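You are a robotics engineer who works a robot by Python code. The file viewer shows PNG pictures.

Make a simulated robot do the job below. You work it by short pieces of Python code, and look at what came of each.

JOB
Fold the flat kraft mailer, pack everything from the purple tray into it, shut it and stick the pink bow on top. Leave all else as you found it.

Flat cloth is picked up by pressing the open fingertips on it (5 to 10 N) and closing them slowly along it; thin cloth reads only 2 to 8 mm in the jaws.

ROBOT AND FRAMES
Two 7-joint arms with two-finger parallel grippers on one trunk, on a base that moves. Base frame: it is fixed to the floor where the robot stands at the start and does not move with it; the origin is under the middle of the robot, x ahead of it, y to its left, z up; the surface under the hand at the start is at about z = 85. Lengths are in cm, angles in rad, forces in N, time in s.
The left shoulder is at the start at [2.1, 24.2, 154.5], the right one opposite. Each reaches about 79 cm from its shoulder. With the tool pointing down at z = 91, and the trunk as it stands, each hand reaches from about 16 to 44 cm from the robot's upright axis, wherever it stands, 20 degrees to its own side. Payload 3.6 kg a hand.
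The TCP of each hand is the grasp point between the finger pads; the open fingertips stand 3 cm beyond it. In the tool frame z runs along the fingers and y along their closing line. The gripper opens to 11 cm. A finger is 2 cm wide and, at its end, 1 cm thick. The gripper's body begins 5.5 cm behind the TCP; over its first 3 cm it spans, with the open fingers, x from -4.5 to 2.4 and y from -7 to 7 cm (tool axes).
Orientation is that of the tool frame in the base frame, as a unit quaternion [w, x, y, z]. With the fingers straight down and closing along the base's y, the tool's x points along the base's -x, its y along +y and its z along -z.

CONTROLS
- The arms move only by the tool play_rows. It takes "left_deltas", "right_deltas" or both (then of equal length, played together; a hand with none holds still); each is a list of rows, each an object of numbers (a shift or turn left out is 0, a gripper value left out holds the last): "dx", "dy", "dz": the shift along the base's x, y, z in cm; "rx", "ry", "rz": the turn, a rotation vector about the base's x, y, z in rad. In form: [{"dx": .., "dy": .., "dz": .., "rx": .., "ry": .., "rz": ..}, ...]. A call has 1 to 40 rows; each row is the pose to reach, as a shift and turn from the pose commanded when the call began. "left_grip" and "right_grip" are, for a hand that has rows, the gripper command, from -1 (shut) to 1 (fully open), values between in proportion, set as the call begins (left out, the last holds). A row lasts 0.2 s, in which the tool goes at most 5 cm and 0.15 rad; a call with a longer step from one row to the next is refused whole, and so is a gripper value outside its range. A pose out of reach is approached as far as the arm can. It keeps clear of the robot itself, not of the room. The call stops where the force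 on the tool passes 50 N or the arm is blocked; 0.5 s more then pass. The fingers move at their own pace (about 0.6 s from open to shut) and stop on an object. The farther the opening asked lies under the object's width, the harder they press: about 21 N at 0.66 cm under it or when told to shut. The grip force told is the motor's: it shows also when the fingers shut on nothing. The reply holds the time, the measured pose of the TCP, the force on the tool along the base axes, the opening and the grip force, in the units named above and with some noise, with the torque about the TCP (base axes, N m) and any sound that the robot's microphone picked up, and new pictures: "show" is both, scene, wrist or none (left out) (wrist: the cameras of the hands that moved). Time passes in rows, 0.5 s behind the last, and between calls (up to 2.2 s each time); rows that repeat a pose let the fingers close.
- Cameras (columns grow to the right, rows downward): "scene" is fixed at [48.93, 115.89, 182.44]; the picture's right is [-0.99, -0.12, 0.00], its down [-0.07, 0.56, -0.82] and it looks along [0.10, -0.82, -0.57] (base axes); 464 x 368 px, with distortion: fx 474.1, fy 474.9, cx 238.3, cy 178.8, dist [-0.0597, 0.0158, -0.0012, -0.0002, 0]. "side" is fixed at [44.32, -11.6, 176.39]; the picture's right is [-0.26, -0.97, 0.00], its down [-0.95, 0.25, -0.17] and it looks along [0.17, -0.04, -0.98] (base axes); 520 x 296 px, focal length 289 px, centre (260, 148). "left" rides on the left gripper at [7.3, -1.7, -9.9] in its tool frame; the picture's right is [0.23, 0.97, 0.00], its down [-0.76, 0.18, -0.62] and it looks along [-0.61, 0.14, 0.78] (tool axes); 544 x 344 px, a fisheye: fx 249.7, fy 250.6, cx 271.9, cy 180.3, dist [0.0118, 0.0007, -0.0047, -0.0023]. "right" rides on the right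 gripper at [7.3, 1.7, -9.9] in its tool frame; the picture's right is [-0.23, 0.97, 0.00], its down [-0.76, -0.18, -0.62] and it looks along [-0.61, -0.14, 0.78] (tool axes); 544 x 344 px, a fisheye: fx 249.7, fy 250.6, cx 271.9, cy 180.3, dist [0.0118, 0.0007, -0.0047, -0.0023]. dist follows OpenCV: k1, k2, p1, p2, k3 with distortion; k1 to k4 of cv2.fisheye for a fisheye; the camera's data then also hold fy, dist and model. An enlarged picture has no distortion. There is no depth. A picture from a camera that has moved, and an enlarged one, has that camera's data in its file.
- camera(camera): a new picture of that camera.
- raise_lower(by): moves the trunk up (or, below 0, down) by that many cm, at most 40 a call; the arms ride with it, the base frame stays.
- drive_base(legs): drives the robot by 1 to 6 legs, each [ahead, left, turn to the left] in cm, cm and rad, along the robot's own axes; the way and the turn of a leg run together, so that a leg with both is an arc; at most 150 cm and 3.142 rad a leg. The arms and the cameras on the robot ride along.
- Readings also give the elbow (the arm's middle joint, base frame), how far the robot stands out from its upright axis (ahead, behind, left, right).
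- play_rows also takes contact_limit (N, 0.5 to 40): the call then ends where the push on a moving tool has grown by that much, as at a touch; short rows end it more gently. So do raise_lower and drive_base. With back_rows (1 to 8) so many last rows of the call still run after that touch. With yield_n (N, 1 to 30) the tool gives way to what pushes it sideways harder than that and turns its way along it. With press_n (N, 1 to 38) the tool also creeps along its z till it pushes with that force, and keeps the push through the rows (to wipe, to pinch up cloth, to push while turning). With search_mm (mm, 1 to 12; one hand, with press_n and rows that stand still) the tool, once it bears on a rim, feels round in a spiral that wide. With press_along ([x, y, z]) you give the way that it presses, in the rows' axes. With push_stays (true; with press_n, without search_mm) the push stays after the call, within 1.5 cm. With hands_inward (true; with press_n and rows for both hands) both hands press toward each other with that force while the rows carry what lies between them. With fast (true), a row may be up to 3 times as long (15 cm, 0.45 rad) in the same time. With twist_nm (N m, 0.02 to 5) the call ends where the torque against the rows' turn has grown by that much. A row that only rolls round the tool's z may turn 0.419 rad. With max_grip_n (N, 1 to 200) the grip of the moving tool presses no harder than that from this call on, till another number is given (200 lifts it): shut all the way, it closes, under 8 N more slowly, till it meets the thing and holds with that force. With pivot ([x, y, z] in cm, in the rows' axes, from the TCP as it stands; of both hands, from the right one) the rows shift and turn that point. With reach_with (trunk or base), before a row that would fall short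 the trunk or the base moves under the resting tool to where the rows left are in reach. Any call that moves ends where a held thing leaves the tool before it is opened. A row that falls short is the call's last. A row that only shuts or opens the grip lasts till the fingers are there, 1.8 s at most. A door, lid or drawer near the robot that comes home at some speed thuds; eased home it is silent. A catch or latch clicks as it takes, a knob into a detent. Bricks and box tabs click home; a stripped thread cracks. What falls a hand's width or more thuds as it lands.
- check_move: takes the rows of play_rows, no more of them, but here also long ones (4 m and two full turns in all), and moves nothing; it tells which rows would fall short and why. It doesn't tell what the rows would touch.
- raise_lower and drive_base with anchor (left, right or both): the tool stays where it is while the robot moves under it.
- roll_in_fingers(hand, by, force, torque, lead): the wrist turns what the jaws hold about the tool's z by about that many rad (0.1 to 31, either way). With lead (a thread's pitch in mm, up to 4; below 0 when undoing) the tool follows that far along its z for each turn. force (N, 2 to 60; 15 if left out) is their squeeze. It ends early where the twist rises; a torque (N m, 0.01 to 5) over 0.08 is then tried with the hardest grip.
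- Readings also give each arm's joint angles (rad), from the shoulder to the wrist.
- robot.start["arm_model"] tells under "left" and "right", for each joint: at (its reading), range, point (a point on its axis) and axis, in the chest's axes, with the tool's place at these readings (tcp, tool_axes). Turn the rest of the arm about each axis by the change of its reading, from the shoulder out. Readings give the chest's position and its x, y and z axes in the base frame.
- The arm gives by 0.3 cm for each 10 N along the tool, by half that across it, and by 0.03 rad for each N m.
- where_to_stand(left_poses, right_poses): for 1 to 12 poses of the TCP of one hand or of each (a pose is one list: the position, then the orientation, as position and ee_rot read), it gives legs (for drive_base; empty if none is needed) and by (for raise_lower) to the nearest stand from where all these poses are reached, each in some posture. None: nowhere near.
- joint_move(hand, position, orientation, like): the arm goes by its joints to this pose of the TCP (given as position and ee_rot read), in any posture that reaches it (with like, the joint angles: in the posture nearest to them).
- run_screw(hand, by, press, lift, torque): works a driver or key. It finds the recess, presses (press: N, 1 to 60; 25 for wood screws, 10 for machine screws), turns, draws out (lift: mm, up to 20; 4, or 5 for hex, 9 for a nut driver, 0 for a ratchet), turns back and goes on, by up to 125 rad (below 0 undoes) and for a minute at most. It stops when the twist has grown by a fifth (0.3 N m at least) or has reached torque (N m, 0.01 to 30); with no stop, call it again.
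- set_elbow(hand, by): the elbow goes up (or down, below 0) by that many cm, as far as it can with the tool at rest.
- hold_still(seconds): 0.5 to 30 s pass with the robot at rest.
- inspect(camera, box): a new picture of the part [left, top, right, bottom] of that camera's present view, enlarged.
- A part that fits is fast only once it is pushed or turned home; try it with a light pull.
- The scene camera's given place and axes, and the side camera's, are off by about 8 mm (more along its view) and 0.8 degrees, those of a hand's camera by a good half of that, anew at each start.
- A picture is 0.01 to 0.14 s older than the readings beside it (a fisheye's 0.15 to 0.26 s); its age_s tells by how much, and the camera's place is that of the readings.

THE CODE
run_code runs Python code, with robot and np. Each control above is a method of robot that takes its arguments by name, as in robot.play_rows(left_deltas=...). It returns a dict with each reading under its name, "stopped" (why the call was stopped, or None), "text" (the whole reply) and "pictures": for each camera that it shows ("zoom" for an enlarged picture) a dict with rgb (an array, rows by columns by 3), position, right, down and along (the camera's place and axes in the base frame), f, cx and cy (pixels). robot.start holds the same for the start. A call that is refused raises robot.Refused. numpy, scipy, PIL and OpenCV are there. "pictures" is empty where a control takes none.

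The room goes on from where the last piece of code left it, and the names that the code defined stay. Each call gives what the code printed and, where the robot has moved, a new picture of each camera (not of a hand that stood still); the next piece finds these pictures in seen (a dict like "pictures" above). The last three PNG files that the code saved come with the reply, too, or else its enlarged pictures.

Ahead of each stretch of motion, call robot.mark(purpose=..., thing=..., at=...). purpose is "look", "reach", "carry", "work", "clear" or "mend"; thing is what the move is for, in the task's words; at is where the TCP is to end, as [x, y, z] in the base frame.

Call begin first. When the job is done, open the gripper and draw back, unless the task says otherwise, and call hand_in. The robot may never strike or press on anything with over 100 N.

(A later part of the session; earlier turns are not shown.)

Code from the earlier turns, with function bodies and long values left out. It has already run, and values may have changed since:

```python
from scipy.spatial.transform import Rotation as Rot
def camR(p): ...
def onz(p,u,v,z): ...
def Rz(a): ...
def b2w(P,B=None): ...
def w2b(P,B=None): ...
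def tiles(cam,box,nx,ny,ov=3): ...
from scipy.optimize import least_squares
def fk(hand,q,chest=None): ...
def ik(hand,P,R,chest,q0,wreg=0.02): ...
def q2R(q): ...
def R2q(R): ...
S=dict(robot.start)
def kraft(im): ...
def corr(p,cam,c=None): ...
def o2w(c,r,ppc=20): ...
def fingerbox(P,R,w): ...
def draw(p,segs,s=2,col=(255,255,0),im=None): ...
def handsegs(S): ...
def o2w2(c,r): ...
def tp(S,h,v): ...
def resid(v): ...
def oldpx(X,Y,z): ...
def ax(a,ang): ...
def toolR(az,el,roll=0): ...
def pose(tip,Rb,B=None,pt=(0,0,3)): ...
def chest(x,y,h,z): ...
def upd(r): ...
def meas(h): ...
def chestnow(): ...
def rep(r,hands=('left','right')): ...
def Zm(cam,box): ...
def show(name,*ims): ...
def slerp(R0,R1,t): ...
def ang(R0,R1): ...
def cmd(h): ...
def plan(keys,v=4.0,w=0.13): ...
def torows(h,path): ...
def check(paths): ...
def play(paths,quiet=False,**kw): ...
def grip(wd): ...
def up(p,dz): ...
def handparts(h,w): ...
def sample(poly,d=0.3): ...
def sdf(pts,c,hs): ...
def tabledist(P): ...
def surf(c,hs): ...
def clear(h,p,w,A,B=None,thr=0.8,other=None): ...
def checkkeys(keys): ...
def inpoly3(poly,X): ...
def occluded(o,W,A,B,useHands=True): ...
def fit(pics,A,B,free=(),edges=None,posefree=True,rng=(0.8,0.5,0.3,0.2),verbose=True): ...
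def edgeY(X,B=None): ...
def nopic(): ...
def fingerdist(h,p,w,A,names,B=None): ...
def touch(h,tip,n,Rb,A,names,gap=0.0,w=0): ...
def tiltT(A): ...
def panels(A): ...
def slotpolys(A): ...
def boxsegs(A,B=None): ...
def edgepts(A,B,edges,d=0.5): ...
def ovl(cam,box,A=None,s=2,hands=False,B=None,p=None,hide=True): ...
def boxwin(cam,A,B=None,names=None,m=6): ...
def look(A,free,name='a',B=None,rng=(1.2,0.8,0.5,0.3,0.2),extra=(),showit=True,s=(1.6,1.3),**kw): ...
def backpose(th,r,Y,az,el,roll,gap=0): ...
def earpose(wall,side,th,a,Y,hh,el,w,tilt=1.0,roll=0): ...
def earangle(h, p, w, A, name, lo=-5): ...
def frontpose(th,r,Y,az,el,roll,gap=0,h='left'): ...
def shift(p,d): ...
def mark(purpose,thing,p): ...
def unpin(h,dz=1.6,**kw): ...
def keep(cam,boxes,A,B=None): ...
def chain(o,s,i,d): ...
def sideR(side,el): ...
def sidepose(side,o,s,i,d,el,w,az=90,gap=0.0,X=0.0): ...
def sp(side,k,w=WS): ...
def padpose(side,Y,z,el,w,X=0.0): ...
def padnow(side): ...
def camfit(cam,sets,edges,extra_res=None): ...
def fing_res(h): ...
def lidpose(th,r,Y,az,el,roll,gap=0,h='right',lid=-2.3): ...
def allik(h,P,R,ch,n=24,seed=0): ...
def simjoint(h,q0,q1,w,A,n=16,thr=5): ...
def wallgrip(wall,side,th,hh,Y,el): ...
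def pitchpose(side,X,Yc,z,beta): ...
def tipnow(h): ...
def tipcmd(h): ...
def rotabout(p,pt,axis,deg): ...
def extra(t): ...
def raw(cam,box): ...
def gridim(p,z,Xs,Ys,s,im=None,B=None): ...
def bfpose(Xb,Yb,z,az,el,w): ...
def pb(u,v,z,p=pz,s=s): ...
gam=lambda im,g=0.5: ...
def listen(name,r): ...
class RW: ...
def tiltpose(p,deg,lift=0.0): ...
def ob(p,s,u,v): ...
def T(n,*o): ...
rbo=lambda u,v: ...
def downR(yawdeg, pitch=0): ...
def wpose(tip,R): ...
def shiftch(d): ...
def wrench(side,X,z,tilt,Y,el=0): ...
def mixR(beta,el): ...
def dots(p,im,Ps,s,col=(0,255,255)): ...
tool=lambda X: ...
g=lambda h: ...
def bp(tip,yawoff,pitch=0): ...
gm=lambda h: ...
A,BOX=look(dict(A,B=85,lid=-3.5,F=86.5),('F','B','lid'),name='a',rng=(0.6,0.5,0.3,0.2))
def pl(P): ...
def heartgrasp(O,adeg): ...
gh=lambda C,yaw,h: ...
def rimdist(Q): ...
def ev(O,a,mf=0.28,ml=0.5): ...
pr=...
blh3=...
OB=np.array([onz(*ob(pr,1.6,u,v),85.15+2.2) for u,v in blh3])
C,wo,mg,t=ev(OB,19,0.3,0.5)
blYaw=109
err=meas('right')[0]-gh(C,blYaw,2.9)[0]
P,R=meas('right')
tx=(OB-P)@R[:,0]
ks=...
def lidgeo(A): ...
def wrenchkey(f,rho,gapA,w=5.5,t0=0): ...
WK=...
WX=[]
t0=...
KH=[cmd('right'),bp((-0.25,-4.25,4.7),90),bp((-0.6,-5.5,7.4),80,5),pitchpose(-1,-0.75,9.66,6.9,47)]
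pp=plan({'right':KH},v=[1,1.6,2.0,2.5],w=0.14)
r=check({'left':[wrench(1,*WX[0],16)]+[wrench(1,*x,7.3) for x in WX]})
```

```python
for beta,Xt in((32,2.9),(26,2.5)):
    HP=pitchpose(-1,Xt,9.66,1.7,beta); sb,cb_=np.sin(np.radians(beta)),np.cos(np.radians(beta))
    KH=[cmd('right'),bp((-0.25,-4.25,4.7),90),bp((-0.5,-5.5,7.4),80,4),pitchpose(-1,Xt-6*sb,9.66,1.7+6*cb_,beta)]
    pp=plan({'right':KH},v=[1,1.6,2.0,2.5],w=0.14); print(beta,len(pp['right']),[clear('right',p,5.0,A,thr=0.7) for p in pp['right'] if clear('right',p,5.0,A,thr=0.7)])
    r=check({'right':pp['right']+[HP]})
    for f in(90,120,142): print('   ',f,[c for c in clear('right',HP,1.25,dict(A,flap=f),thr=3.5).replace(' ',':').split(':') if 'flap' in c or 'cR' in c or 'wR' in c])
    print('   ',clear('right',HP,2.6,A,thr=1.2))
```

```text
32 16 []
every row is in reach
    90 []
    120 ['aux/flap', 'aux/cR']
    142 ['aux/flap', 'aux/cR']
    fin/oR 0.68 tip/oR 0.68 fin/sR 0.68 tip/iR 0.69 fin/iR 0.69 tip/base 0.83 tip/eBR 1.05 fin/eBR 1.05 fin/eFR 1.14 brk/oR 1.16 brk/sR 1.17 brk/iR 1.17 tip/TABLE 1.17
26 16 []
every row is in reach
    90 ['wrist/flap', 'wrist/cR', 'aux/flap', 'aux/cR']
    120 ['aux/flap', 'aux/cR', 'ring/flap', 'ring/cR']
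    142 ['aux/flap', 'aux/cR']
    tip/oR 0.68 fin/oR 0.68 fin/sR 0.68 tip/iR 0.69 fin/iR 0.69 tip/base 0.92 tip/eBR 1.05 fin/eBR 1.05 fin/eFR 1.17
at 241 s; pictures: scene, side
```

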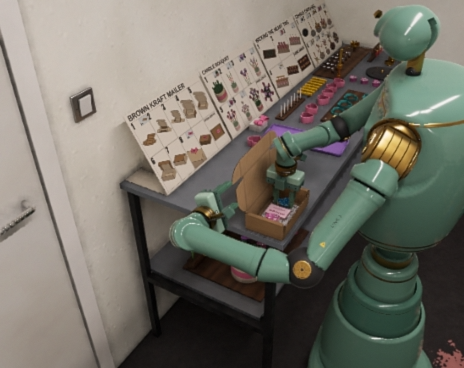

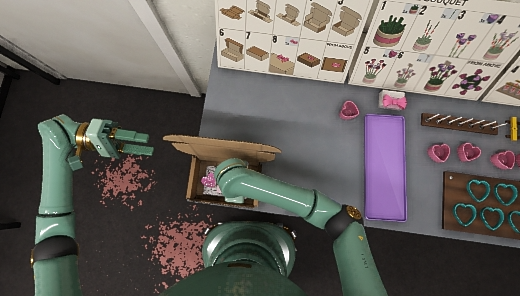

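```python
beta=30; Xt=2.9; HP=pitchpose(-1,Xt,9.68,1.8,beta); sb,cb_=np.sin(np.radians(beta)),np.cos(np.radians(beta))
KH=[cmd('right'),bp((-0.25,-4.25,4.7),90),bp((-0.5,-5.5,7.4),80,4),pitchpose(-1,Xt-5*sb,9.68,1.8+5*cb_,beta)]
L0=cmd('left'); Lpre=wrench(1,WX[0][0],WX[0][1],41,16.3)
pp=plan({'right':KH,'left':[L0,L0,L0,Lpre]},v=[1,1.6,2.0,2.5],w=0.14); r=check(pp)
print([clear('right',p,5.0,A,thr=0.6) for p in pp['right'] if clear('right',p,5.0,A,thr=0.6)],[clear('left',p,5.5,A,thr=1) for p in pp['left'] if clear('left',p,5.5,A,thr=1)])
if 'every row' in r['text']:
    mark('reach','kraft mailer: hold the right side wall',HP)
    r=play(pp,right_grip=grip(5.0),max_grip_n=200)
    A,BOX=look(A,('F','B','lid'),name='a',rng=(0.6,0.4,0.3,0.2))
    show('b',ovl('right',[170,0,400,200],A,1.4,hands=True),ovl('left',[150,0,420,240],A,1.4,hands=True))
```

```text
every row is in reach
['tip/sR 0.50 tip/oR 0.51'] []
t 245.1 stopped None []
  right tip(box) [ 0.55 -9.85  6.13] F(box) [ 0.1 -0.4 -0.3] w 5.01 q [ 0.56  0.25 -1.19  2.16  1.06 -2.55  2.3 ] elb [ 27. -32.  99.]
  left tip(box) [ 7.88 16.34 19.55] F(box) [ 0.2  0.4 -0.1] w 5.48 q [ 0.5   0.56 -0.09  1.31  2.86 -2.1   1.58] elb [ 45.  35. 103.]
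fit o [52.61 -2.95 85.15] yaw -21.11 {'F': np.float64(86.3), 'B': np.float64(86.9), 'lid': np.float64(-3.2)} n [236, 257] med 0.034
at 245 s; pictures: scene, right, left, side, a.png, b.png
```

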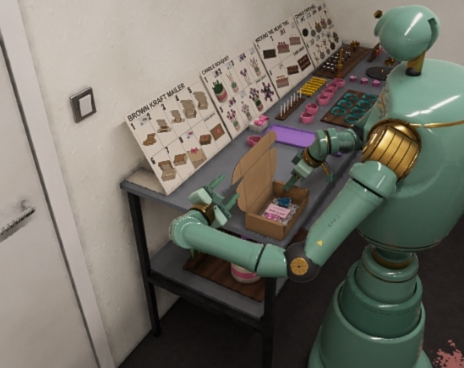

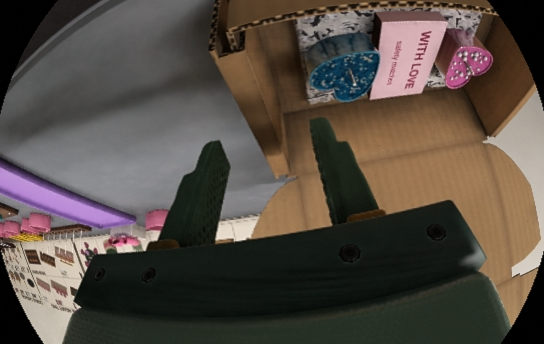

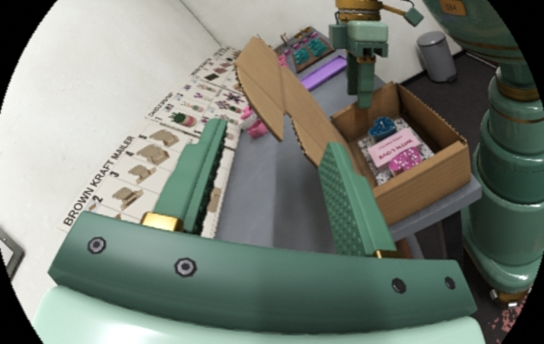

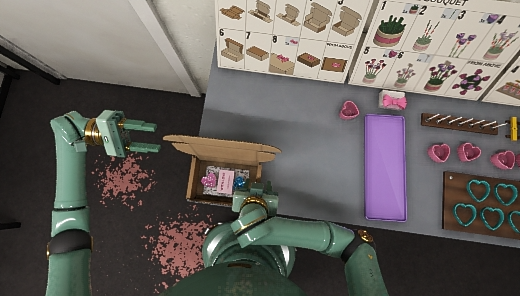

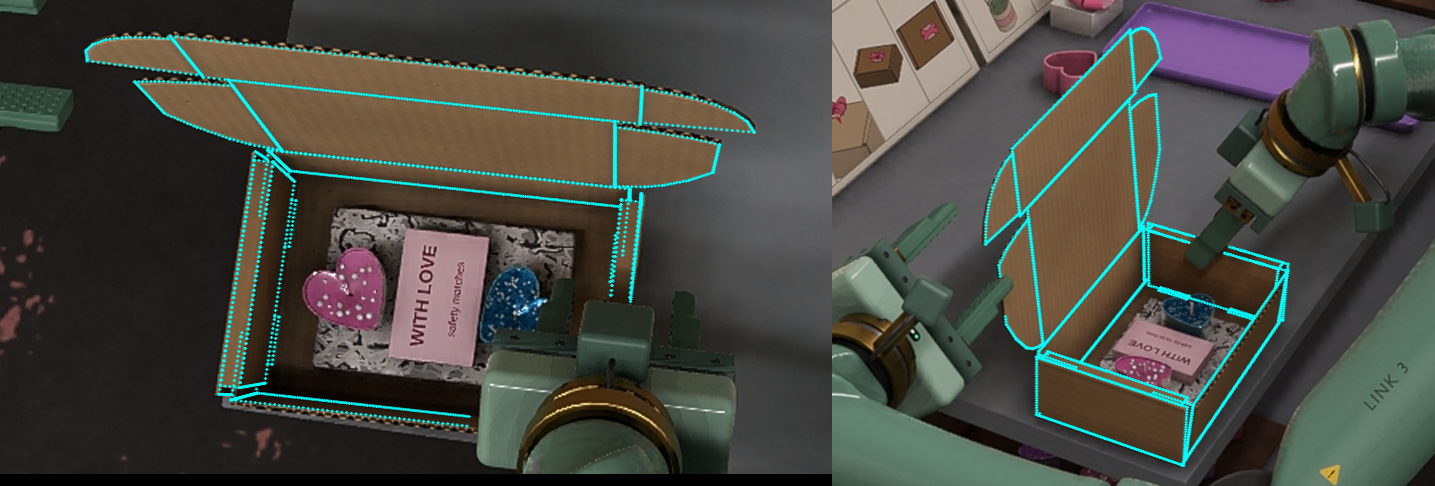

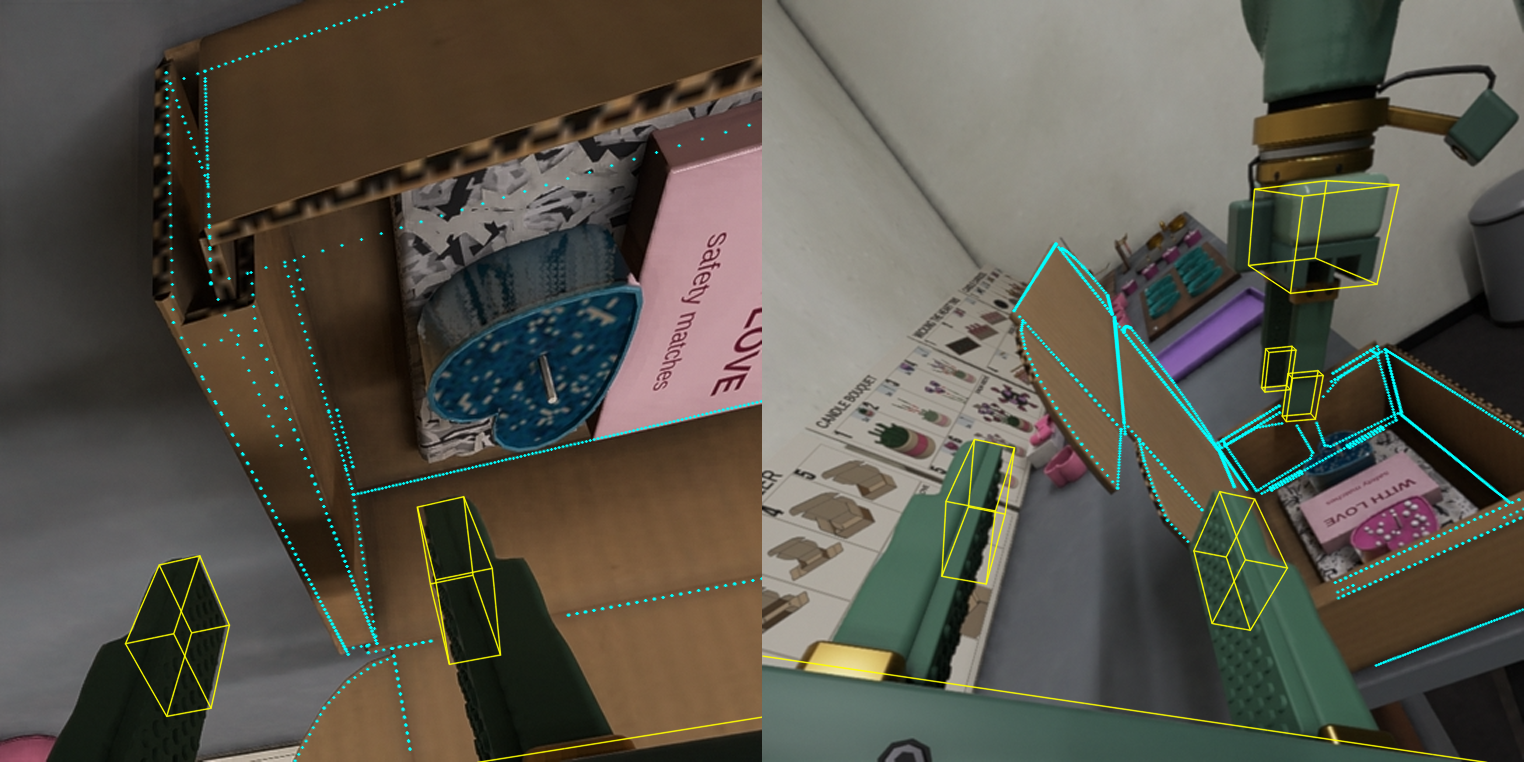

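```python
def oerr(h): 
    P,R=meas(h); Pc,Rc=cmd(h); return ((P-Pc)@Rz(BOX['yaw'])).round(2),np.degrees(Rot.from_matrix(R@Rc.T).as_rotvec()@Rz(BOX['yaw'])).round(1)
print(oerr('left'),oerr('right'))
t0=25; WX=[]
for f,rho,g_ in WK:
    x=wrenchkey(f,rho,g_,t0=t0); t0=x[2]; WX.append(x)
HP=pitchpose(-1,Xt,9.6,1.8,beta); Lin=wrench(1,WX[0][0],WX[0][1],39,7.5)
print(clear('left',Lin,5.5,A,thr=1.0))
pp=plan({'right':[HP],'left':[Lin]},v=1.7); r=check(pp)
if 'every row' in r['text']:
    r=play(pp,right_grip=grip(2.5))
    r=play({'right':[HP,HP,up(HP,-0.15),up(HP,-0.3)]},right_grip=-1)
    print(oerr('left'),oerr('right'))
    A,BOX=look(A,('F','B','lid'),name='a',rng=(0.6,0.4,0.3,0.2))
    t0=25; WX=[]
    for f,rho,g_ in WK:
        x=wrenchkey(f,rho,g_,t0=t0); t0=x[2]; WX.append(x)
    check(plan({'left':[wrench(1,*x,7.5) for x in WX]},v=1.2,w=0.1))
```

```text
(array([-0.07,  0.04, -0.09]), array([-0.4,  0.3,  0.1])) (array([ 0.14, -0.16, -0.01]), array([-0.2, -0.1, -0.2]))
fin/wL 0.43 fin/cL 0.45 fin/flap 0.46 tip/wL 0.51 tip/lid 0.52 tip/flap 0.54 tip/cL 0.61 fin/lid 0.89 body/cL 0.93
every row is in reach
t 246.7 stopped None []
  right tip(box) [ 3.1  -9.71  1.77] F(box) [-0.7  0.4 -0.2] w 2.47 q [ 0.66  0.31 -1.3   2.01  0.9  -2.2   2.17] elb [ 28. -34. 101.]
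  left tip(box) [ 7.81  7.49 19.71] F(box) [ 0.3 -0.2 -0.2] w 5.48 q [ 0.44  0.39 -0.1   1.5   2.6  -1.91  1.55] elb [ 43.  31. 100.]
t 248.0 stopped None []
  right tip(box) [ 3.04 -9.7   1.77] F(box) [-0.3 -1.3  9.3] w 1.23 q [ 0.66  0.31 -1.3   2.01  0.89 -2.19  2.16] elb [ 28. -34. 101.]
(array([-0.23, -0.02,  0.13]), array([-0.2,  0.3,  0.1])) (array([ 0.14, -0.08,  0.27]), array([-0.1, -0.1, -0.4]))
fit o [52.6  -2.94 85.15] yaw -21.39 {'F': np.float64(86.3), 'B': np.float64(86.5), 'lid': np.float64(-2.7)} n [218, 223] med 0.035
every row is in reach
at 248 s; pictures: scene, right, left, side, a.png
```

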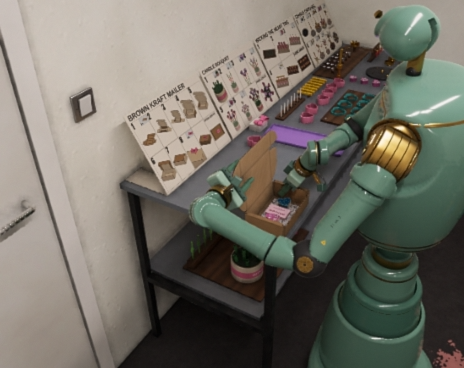

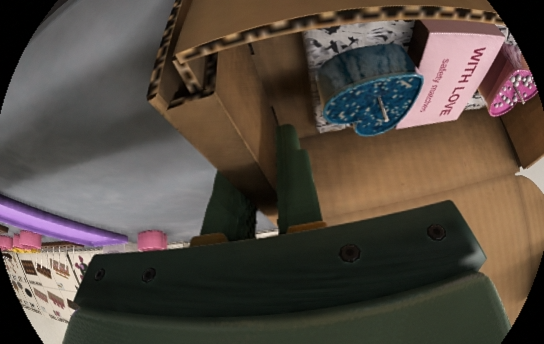

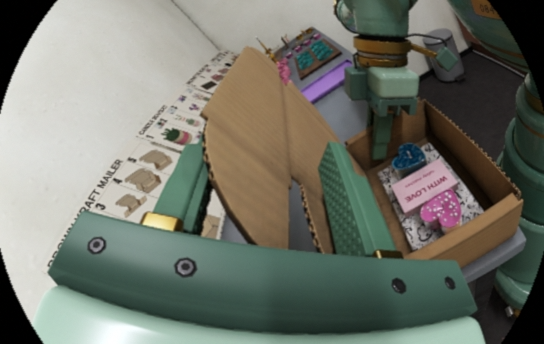

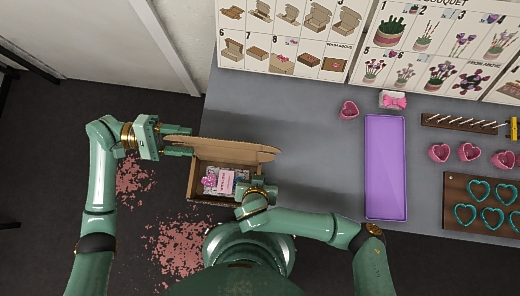

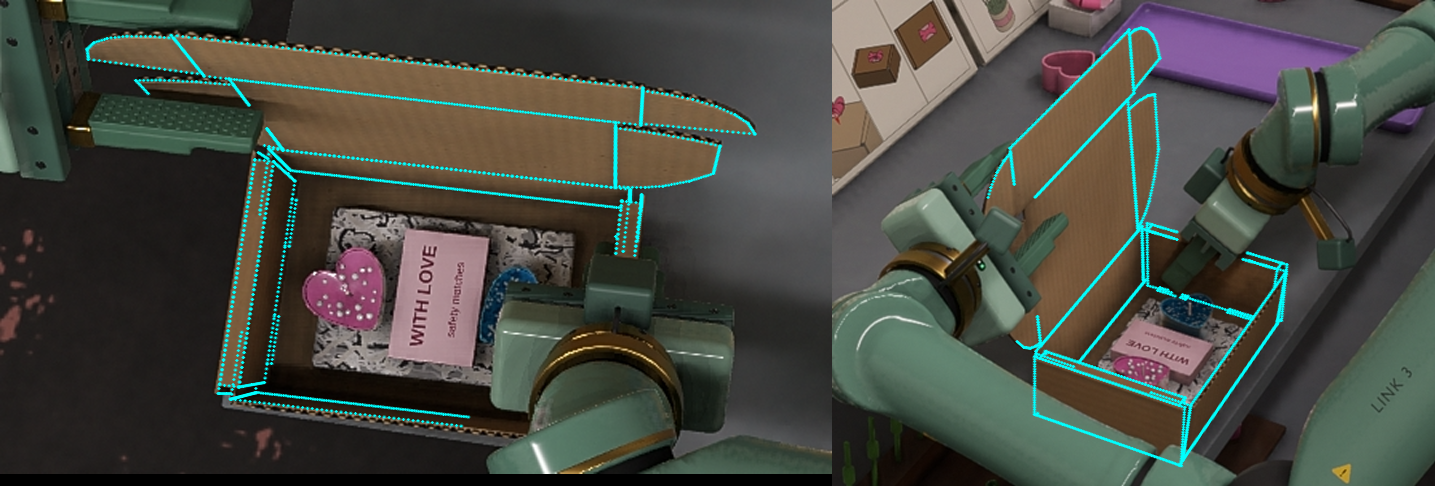

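```python
ks=[wrench(1,*x,7.5) for x in WX[:7]]
mark('work','kraft mailer: crease the lid flap',wrench(1,*WX[-1],7.5))
r=play(plan({'left':ks},v=1.0,w=0.1)); rep(r,['right'])
A2,B2=look(dict(A,flap=88),('B','lid','flap','cL'),name='a',rng=(1.0,0.7,0.5,0.3,0.2))
```

```text
t 251.1 stopped None []
  left tip(box) [ 4.93  7.57 16.68] F(box) [-0.8  0.9  5.5] w 5.59 q [ 0.34  0.21  0.11  1.54  2.58 -2.2   0.84] elb [40. 27. 97.]
t 251.1 stopped None []
  right tip(box) [ 3.11 -9.68  1.78] F(box) [0.4 0.4 7.5] w 1.23 q [ 0.66  0.31 -1.3   2.    0.89 -2.19  2.16] elb [ 28. -34. 101.]
fit o [52.63 -2.93 85.15] yaw -21.56 {'B': np.float64(86.8), 'lid': np.float64(-0.4), 'flap': np.float64(82.0), 'cL': np.float64(-1.1)} n [143, 187] med 0.030
at 251 s; pictures: scene, left, side, a.png
```

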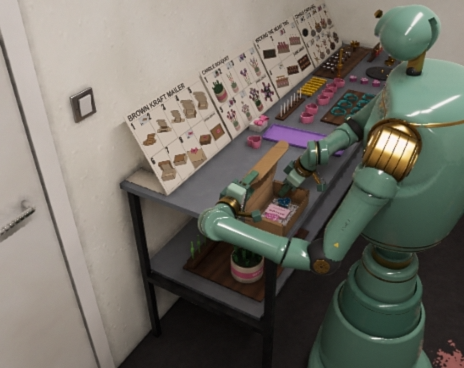

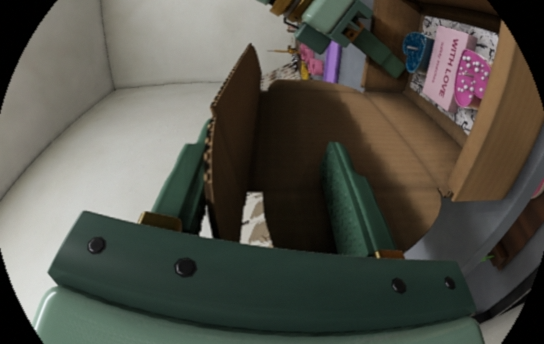

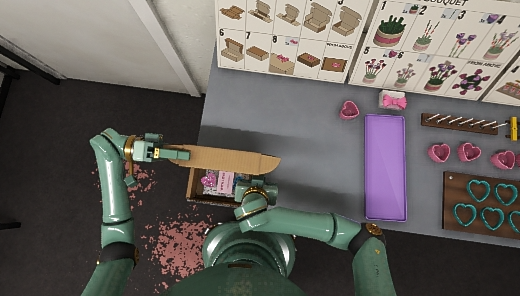

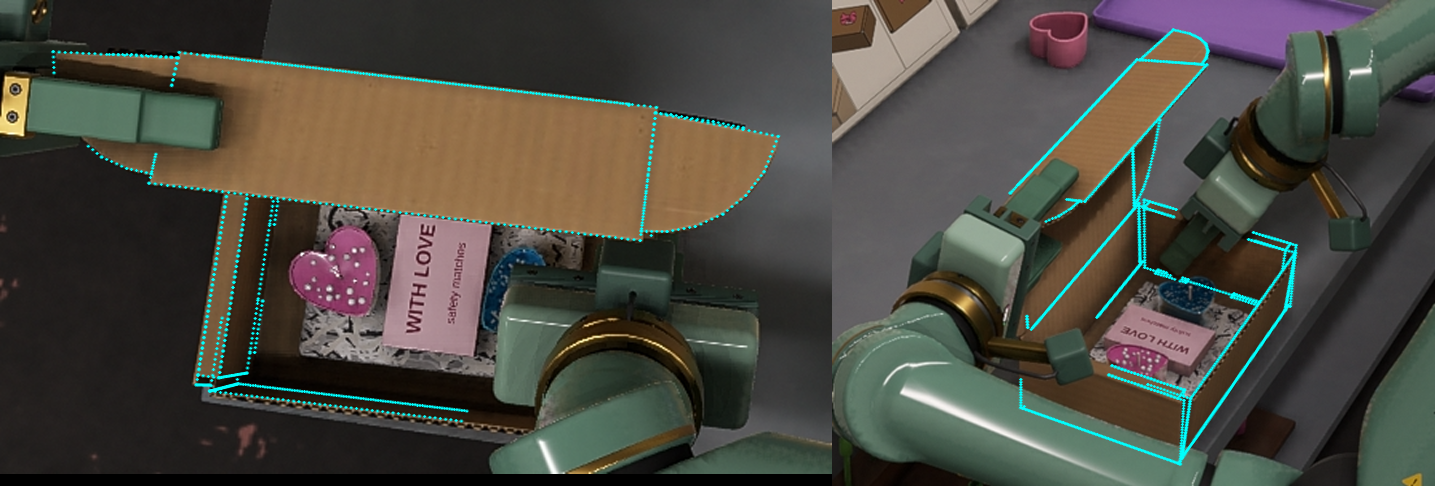

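```python
A.update(B=86.8,lid=-1.0); BOX=B2
WK2=[(105,3.4,0.3),(120,3.6,0.5),(132,3.8,0.6),(142,3.95,0.6),(147,4.0,0.6)]
WX2=[]; t0=-10
for f,rho,g_ in WK2:
    x=wrenchkey(f,rho,g_,t0=t0); t0=x[2]; WX2.append(x); print(f,x.round(2))
r=play(plan({'left':[wrench(1,*x,7.5) for x in WX2]},v=0.8,w=0.1),contact_limit=9); rep(r,['right'])
A2,B2=look(dict(A,flap=140),('B','lid','flap','cL'),name='a',rng=(1.0,0.7,0.5,0.3,0.2))
```

```text
105 [  4.56  15.29 -11.28]
120 [ 4.42 14.59 -9.62]
132 [ 4.37 13.96 -8.16]
142 [ 4.43 13.39 -6.64]
147 [ 4.5  13.12 -5.43]
t 253.0 stopped None []
  left tip(box) [ 4.48  7.51 13.48] F(box) [-1.4 -0.2  4.3] w 5.6 q [ 0.31  0.22  0.09  1.46  2.57 -2.2   0.81] elb [39. 28. 98.]
t 253.0 stopped None []
  right tip(box) [ 3.12 -9.68  1.77] F(box) [ 0.8 -1.1  7.4] w 1.23 q [ 0.66  0.31 -1.3   2.    0.89 -2.19  2.16] elb [ 28. -34. 101.]
fit o [52.61 -2.97 85.15] yaw -21.60 {'B': np.float64(86.6), 'lid': np.float64(-0.7), 'flap': np.float64(137.3), 'cL': np.float64(0.8)} n [145, 190] med 0.024
at 253 s; pictures: scene, left, side, a.png
```

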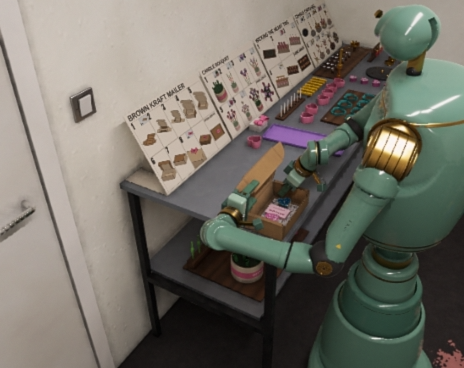

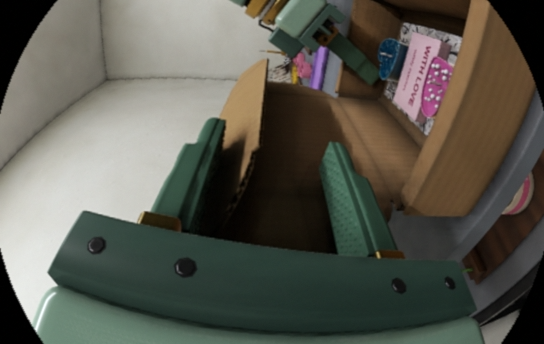

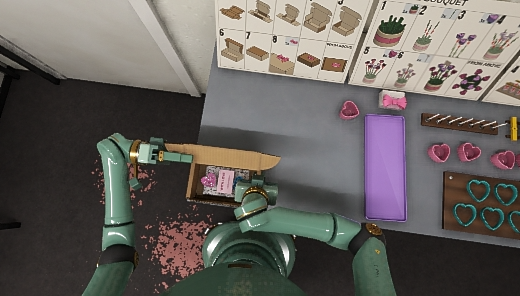

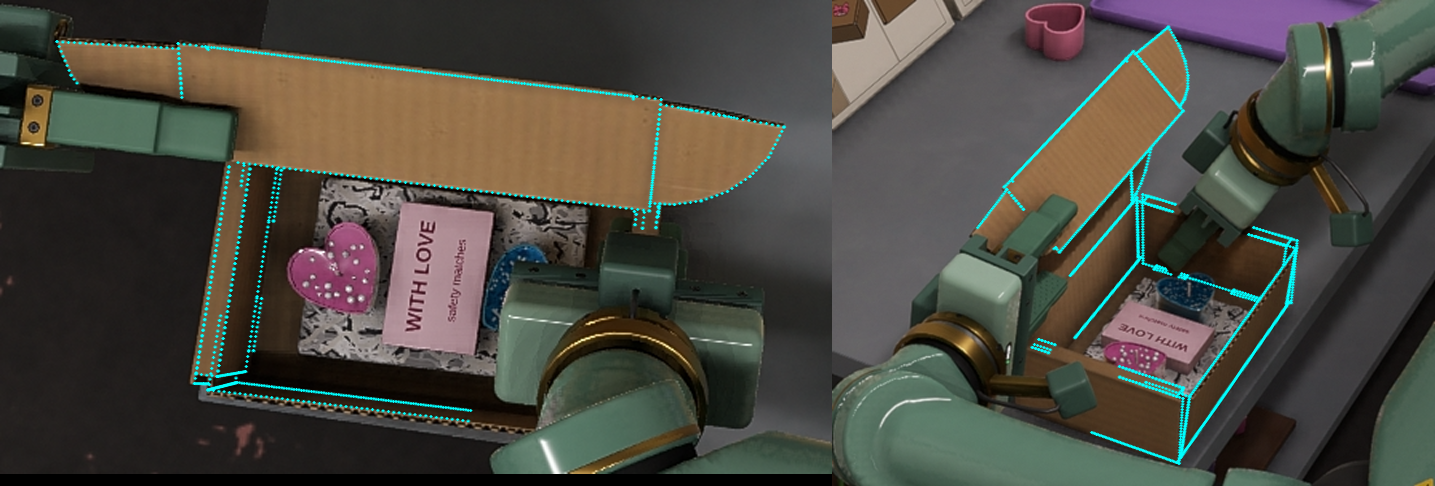

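```python
p=shift(cmd('left'),(0.4,0,-0.55))
r=play(plan({'left':[p]},v=0.35),contact_limit=4)
r=upd(robot.hold_still(seconds=3.5)); rep(r,['left'])
A2,B2=look(dict(A,flap=146),('B','lid','flap'),name='a',rng=(0.7,0.5,0.3,0.2))
def wingpose(side,b,Y,a,A_=None,el=0):
    H1,C,al,e=lidgeo(A_ or A); x=H1+a*e(al)+b*e(al+90); return wrench(side,x[0],x[1],90-al,Y,el)
GK=[(-1.6,14.4,4.3),(-1.45,12.3,4.2),(0,12.15,4.2),(1.2,11.65,4.3),(2.2,10.7,4.5),(2.9,9.5,4.8),(3.6,8.9,5.0),(4.3,7.5,5.3),(3.85,6.3,5.5),(3.2,5.6,5.6),(2.45,5.2,5.6)]
Af=dict(A,flap=84,lid=-2.0)
for k in GK:
    p=wingpose(1,*k,Af); wl=earangle('left',p,0,Af,'wL'); print(k,wl,clear('left',p,0,dict(Af,wL=(wl or 0)+1),thr=1.2))
```

```text
t 253.8 stopped None []
  left tip(box) [ 4.87  7.46 12.83] F(box) [-1.6  0.2  5.2] w 5.58 q [ 0.32  0.2   0.1   1.42  2.57 -2.23  0.81] elb [39. 27. 97.]
t 257.3 stopped None []
  left tip(box) [ 4.87  7.46 12.79] F(box) [-1.  -0.5  3.9] w 5.57 q [ 0.32  0.2   0.1   1.42  2.56 -2.23  0.81] elb [39. 27. 97.]
fit o [52.61 -2.98 85.15] yaw -21.62 {'B': np.float64(86.1), 'lid': np.float64(-3.5), 'flap': np.float64(144.5)} n [142, 185] med 0.027
(-1.6, 14.4, 4.3) None tip/wL 0.96
(-1.45, 12.3, 4.2) -4.0 tip/wL 0.09 fin/wL 0.72
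(0, 12.15, 4.2) 18.0 tip/wL 0.05 fin/wL 0.93
(1.2, 11.65, 4.3) 38.0 tip/wL 0.00
(2.2, 10.7, 4.5) 60.0 tip/wL 0.04
(2.9, 9.5, 4.8) 80.0 tip/wL 0.01
(3.6, 8.9, 5.0) 90.0 tip/wL 0.07
(4.3, 7.5, 5.3) 112.0 tip/wL 0.02
(3.85, 6.3, 5.5) 132.0 tip/wL 0.03
(3.2, 5.6, 5.6) 146.0 tip/wL 0.00 fin/wL 1.06
(2.45, 5.2, 5.6) 160.0 tip/wL 0.09 fin/wL 0.68
at 257 s; pictures: scene, left, side, a.png
```

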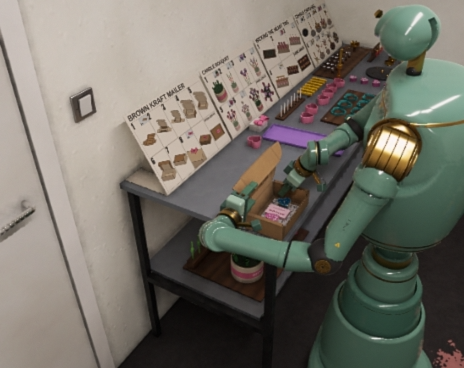

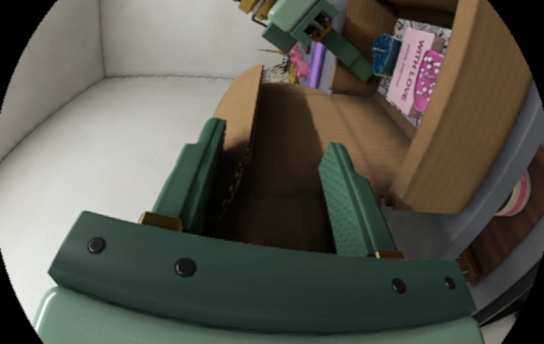

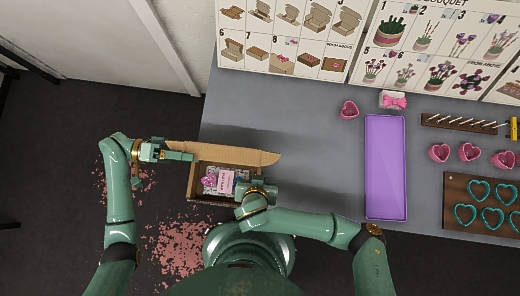

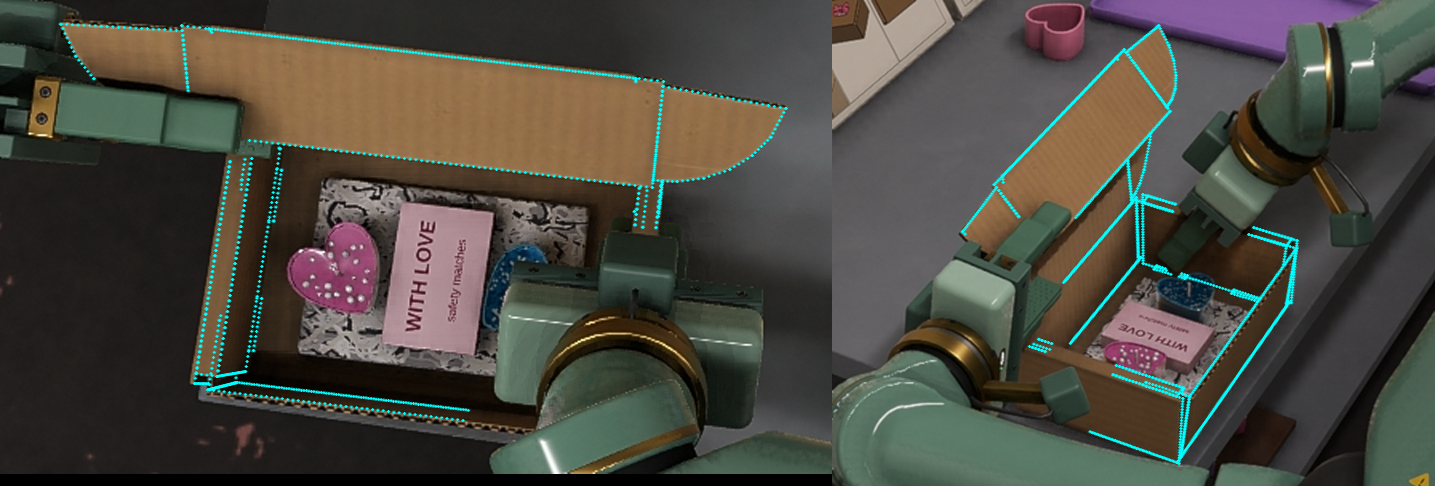

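```python
A.update(B=86.3,lid=-2.5,flap=82); Af=dict(A)
ks=[wrench(1,4.35,14.3,-8,7.5),wrench(1,4.4,16.2,-8,7.7),wrench(1,4.5,17.7,-5,9.5),wrench(1,4.7,17.8,0,16.0)]
pp=plan({'left':ks},v=[1.2,1.3,2.0,3.3],w=0.1)
ks2=[wrench(1,7.0,14.0,4,15.8),wingpose(1,*GK[0],Af)]
r=check({'left':pp['left']+ks2+[wingpose(1,*k,Af) for k in GK[1:]]})
if 'every row' in r['text']:
    mark('reach','kraft mailer: left lid wing',wingpose(1,*GK[1],Af))
    r=play(pp,quiet=True)
    r=play(plan({'left':ks2},v=2.2),left_grip=-1)
    A,BOX=look(A,('B','lid','flap'),name='a',rng=(1.0,0.7,0.5,0.3,0.2))
```

```text
every row is in reach
t 261.2 stopped None []
  left tip(box) [ 8.49 14.44 10.03] F(box) [ 0.   0.  -0.2] w 0.0 q [ 0.54  0.37 -0.02  0.96  2.74 -2.33  0.84] elb [ 46.  30. 102.]
fit o [52.67 -2.8  85.15] yaw -21.68 {'B': np.float64(86.6), 'lid': np.float64(-4.3), 'flap': np.float64(83.6)} n [155, 250] med 0.034
at 261 s; pictures: scene, left, side, a.png
```

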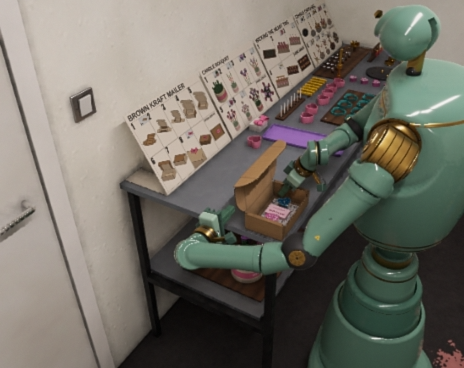

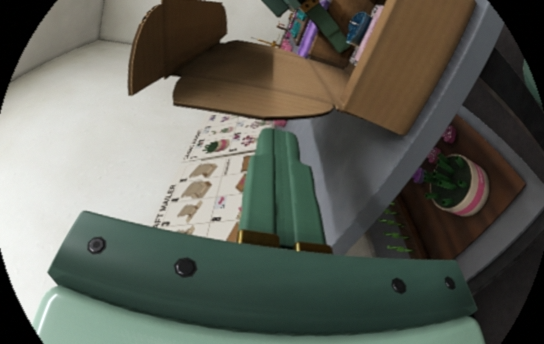

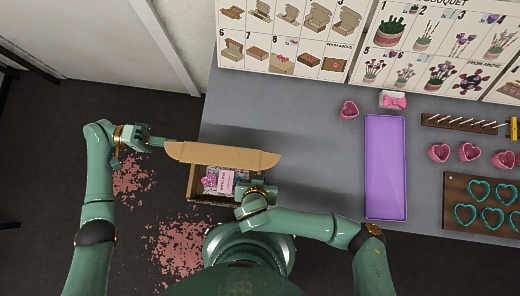

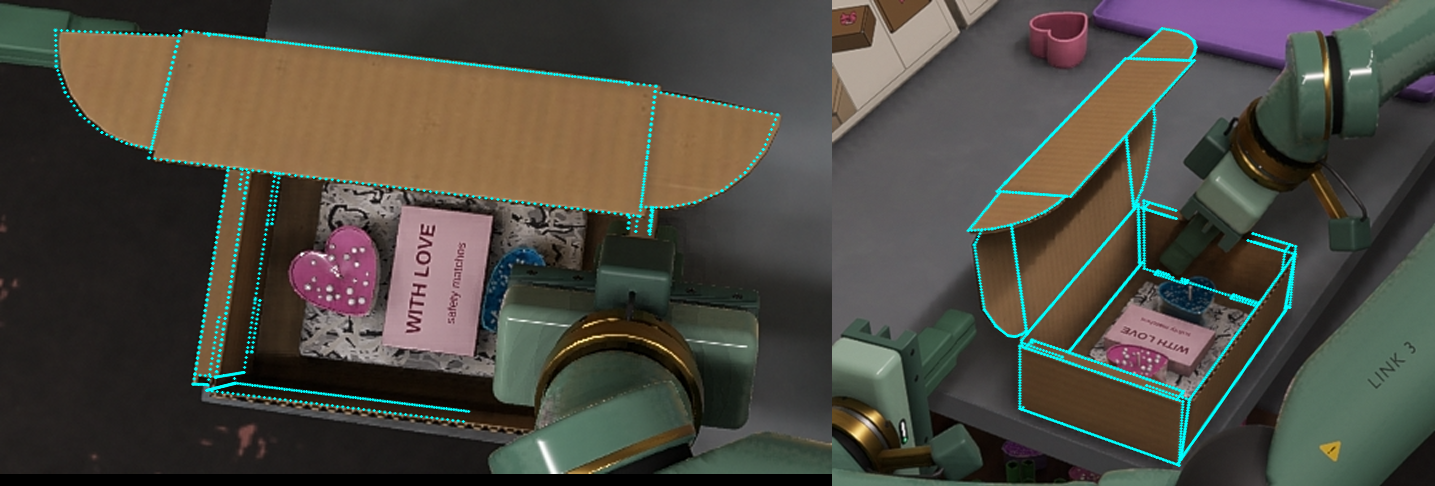

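```python
Af=dict(A)
mark('work','kraft mailer: crease the left lid wing',wingpose(1,*GK[-1],Af))
r=play(plan({'left':[wingpose(1,*k,Af) for k in GK[1:6]]},v=[1.5,0.8,0.8,0.9,0.9]))
A2,B2=look(dict(A,wL=70,lid=0),('B','lid','flap','wL'),name='a',rng=(1.5,1.0,0.7,0.5,0.3,0.2),extra=[Zm('left',[130,0,400,200])])
```

```text
t 263.5 stopped None []
  left tip(box) [ 4.12  9.7  11.09] F(box) [ 1.1  3.  -1.2] w 0.0 q [ 0.31  0.31  0.03  1.36  2.63 -2.17  0.93] elb [40. 30. 98.]
fit o [52.5  -2.18 85.15] yaw -21.70 {'B': np.float64(92.1), 'lid': np.float64(-0.2), 'flap': np.float64(77.3), 'wL': np.float64(151.6)} n [115, 155, 184] med 0.065
at 263 s; pictures: scene, left, side, a.png
```

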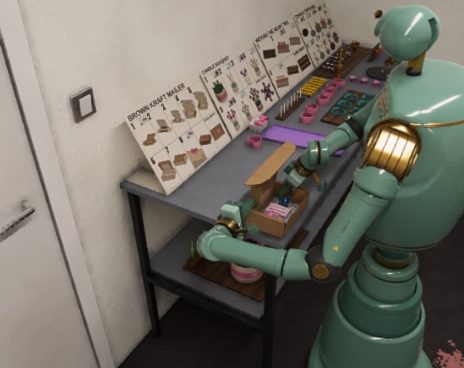

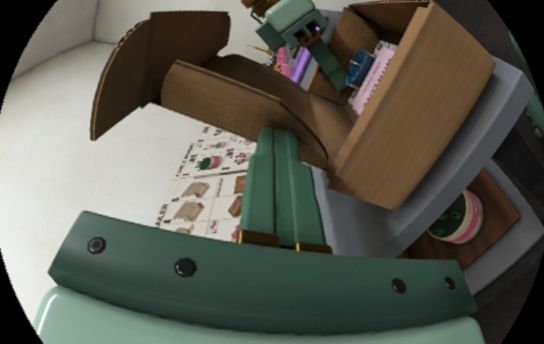

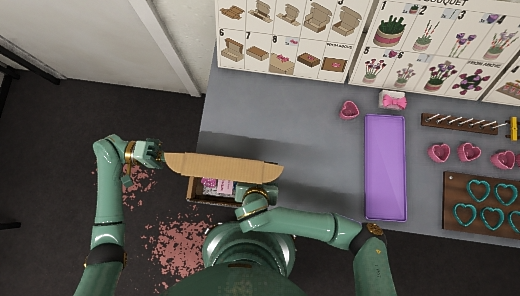

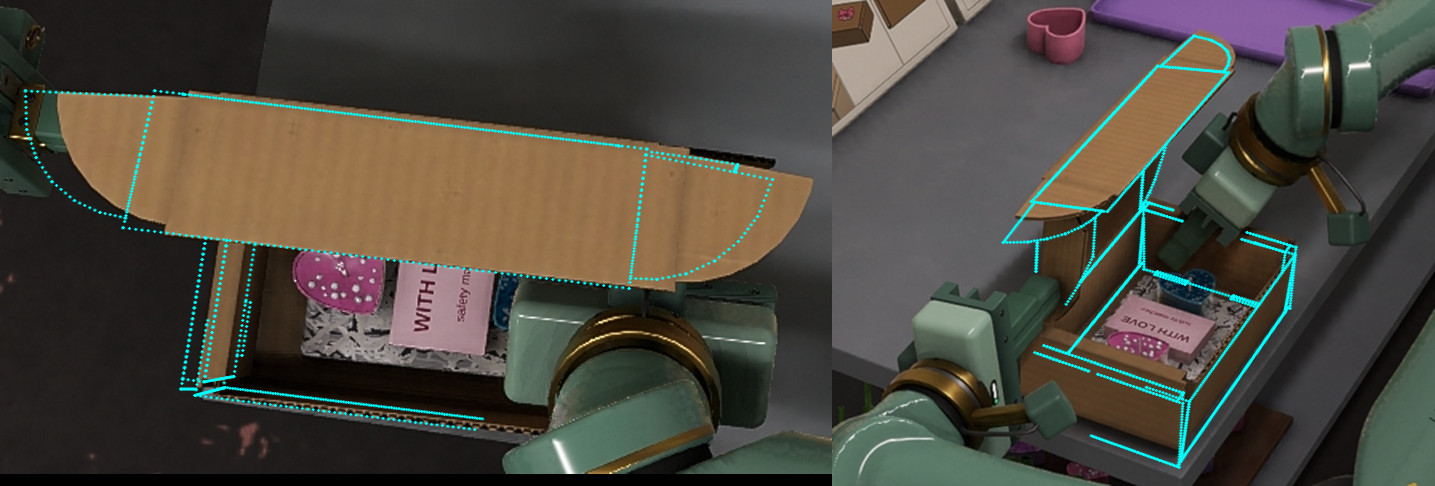

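```python
def tiltB(t): return {'o':b2w((0,-10.3*(1-np.cos(np.radians(t))),0),BOXF),'yaw':BOXF['yaw']}
BOXF={'o':np.array([52.62,-2.95,85.15]),'yaw':np.radians(-21.65)}
A2,B2=look(dict(A,wL=75,B=91,lid=0,flap=82,tx=4,tz=0.1+10.3*np.sin(np.radians(4))),('tx','tz','B','lid','flap','wL'),name='a',B=tiltB(4),rng=(0.8,0.6,0.5,0.3,0.2),extra=[Zm('left',[130,0,400,200])])
show('b',ovl('left',[90,0,500,220],A2,1.6,B=B2),ovl('right',[130,0,500,220],A2,1.4,B=B2)); rep(upd(robot.camera(camera='side')) if False else r,['right'])
```

```text
fit o [52.38 -3.06 85.15] yaw -21.31 {'tx': np.float64(2.5), 'tz': np.float64(0.7), 'B': np.float64(93.1), 'lid': np.float64(-1.0), 'flap': np.float64(83.2), 'wL': np.float64(57.8)} n [158, 213, 263] med 0.045
t 263.5 stopped None []
  right tip(box) [ 3.1  -9.86  1.76] F(box) [-1.4 -1.9  8.3] w 1.23 q [ 0.66  0.32 -1.3   2.01  0.88 -2.17  2.16] elb [ 28. -34. 101.]
at 263 s; pictures: a.png, b.png
```

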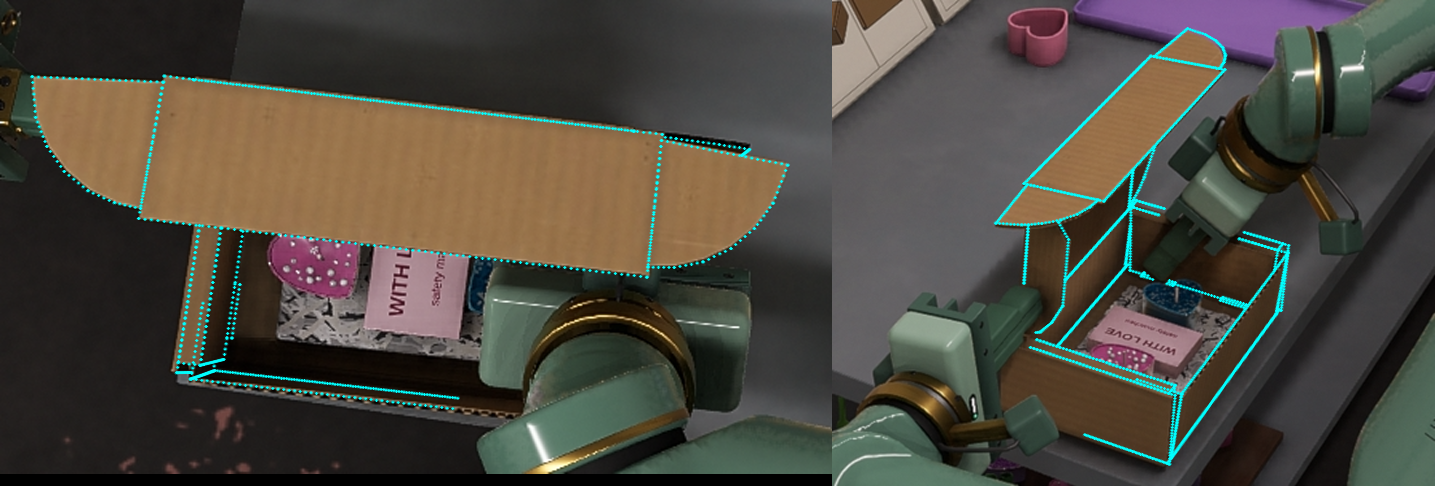

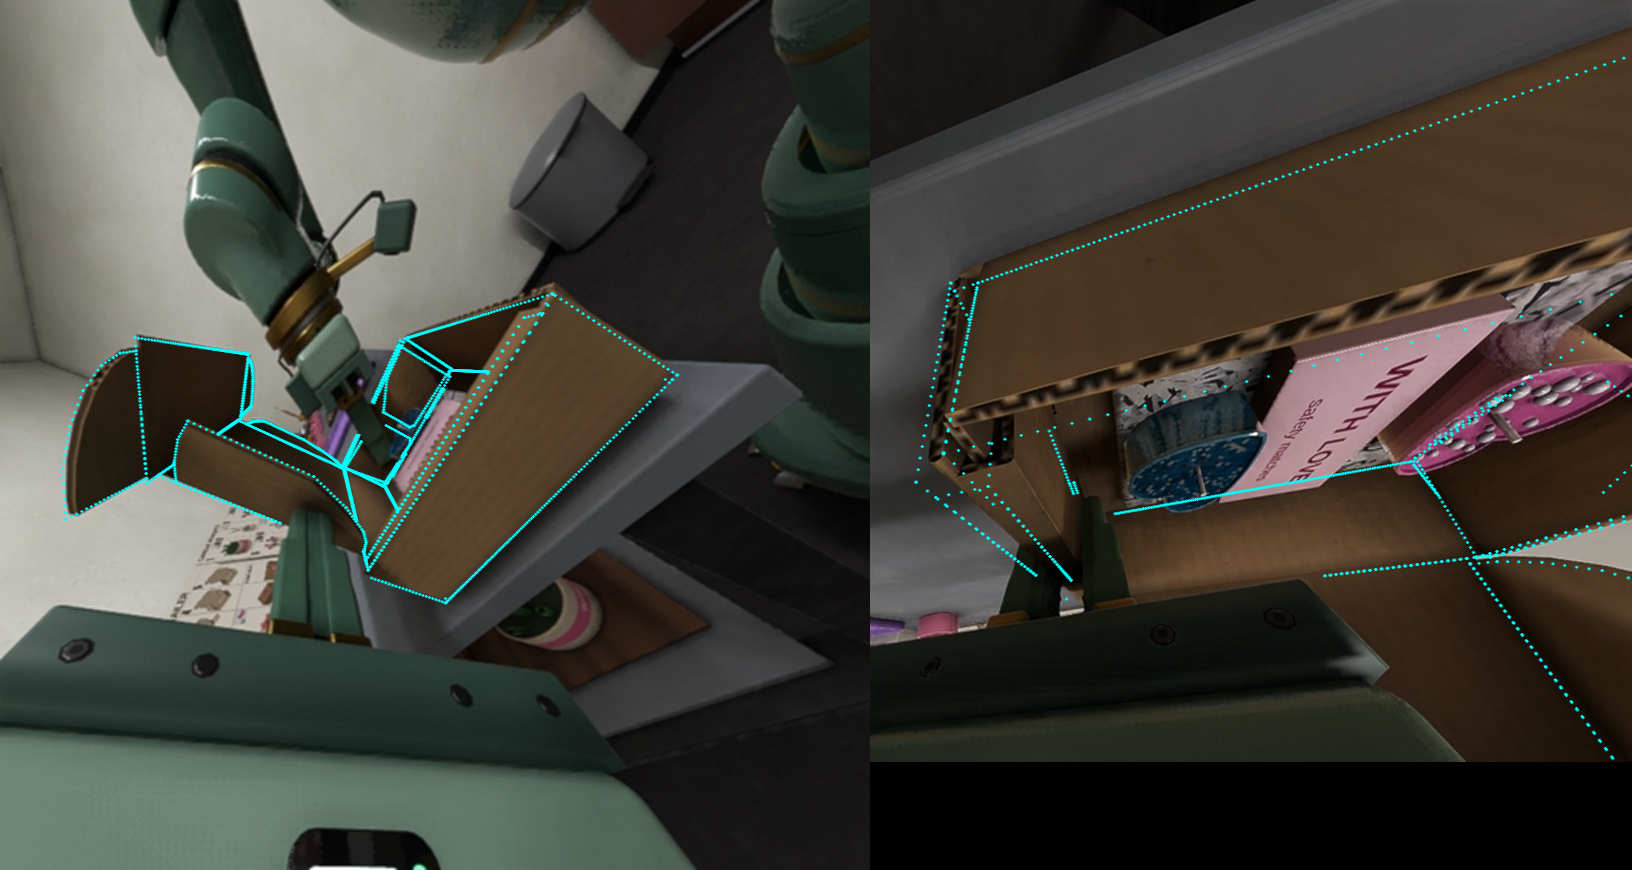

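```python
GK2=[(3.7,9.2,4.6),(4.5,8.2,4.6),(4.9,7.1,4.6),(4.3,6.0,4.7),(3.3,5.4,4.8),(2.45,5.1,4.9)]
ks=[wingpose(1,*k,Af) for k in GK2]; print([w2b(p[0]+3*p[1][:,2]).round(1) for p in ks])
print([clear('left',p,0,dict(Af,wL=175),thr=1.0) for p in ks[-2:]])
r=play(plan({'left':ks},v=0.8),contact_limit=8); rep(r,['right'])
A2,B2=look(dict(A,wL=152,B=88,lid=-4,flap=83,tx=1,tz=0.3),('tx','tz','B','lid','flap','wL'),name='a',B=tiltB(1),rng=(1.0,0.8,0.6,0.5,0.3,0.2),extra=[Zm('left',[130,0,400,200])])
show('b',ovl('left',[90,0,500,220],A2,1.6,B=B2),ovl('scene',[230,165,290,225],A2,1.8,B=B2))
```

```text
[array([ 3.4,  9.2, 11. ]), array([ 2.6,  8.2, 11.1]), array([ 2.3,  7.1, 11.2]), array([ 2.9,  6. , 11.2]), array([ 3.9,  5.4, 11.1]), array([ 4.7,  5.1, 11.1])]
['', 'tip/wL 0.99']
t 266.7 stopped None []
  left tip(box) [ 4.71  5.23 11.09] F(box) [-1.8  0.5 -0.1] w 0.0 q [ 0.31  0.21  0.02  1.41  2.51 -2.11  0.93] elb [39. 27. 97.]
t 266.7 stopped None []
  right tip(box) [ 3.11 -9.87  1.76] F(box) [-0.6 -1.3  7.9] w 1.23 q [ 0.66  0.31 -1.3   2.    0.89 -2.2   2.17] elb [ 28. -34. 101.]
fit o [52.64 -3.03 85.15] yaw -21.64 {'tx': np.float64(-0.1), 'tz': np.float64(0.0), 'B': np.float64(88.4), 'lid': np.float64(-6.8), 'flap': np.float64(82.2), 'wL': np.float64(155.6)} n [151, 217, 209] med 0.032
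at 267 s; pictures: scene, left, side, a.png, b.png
```

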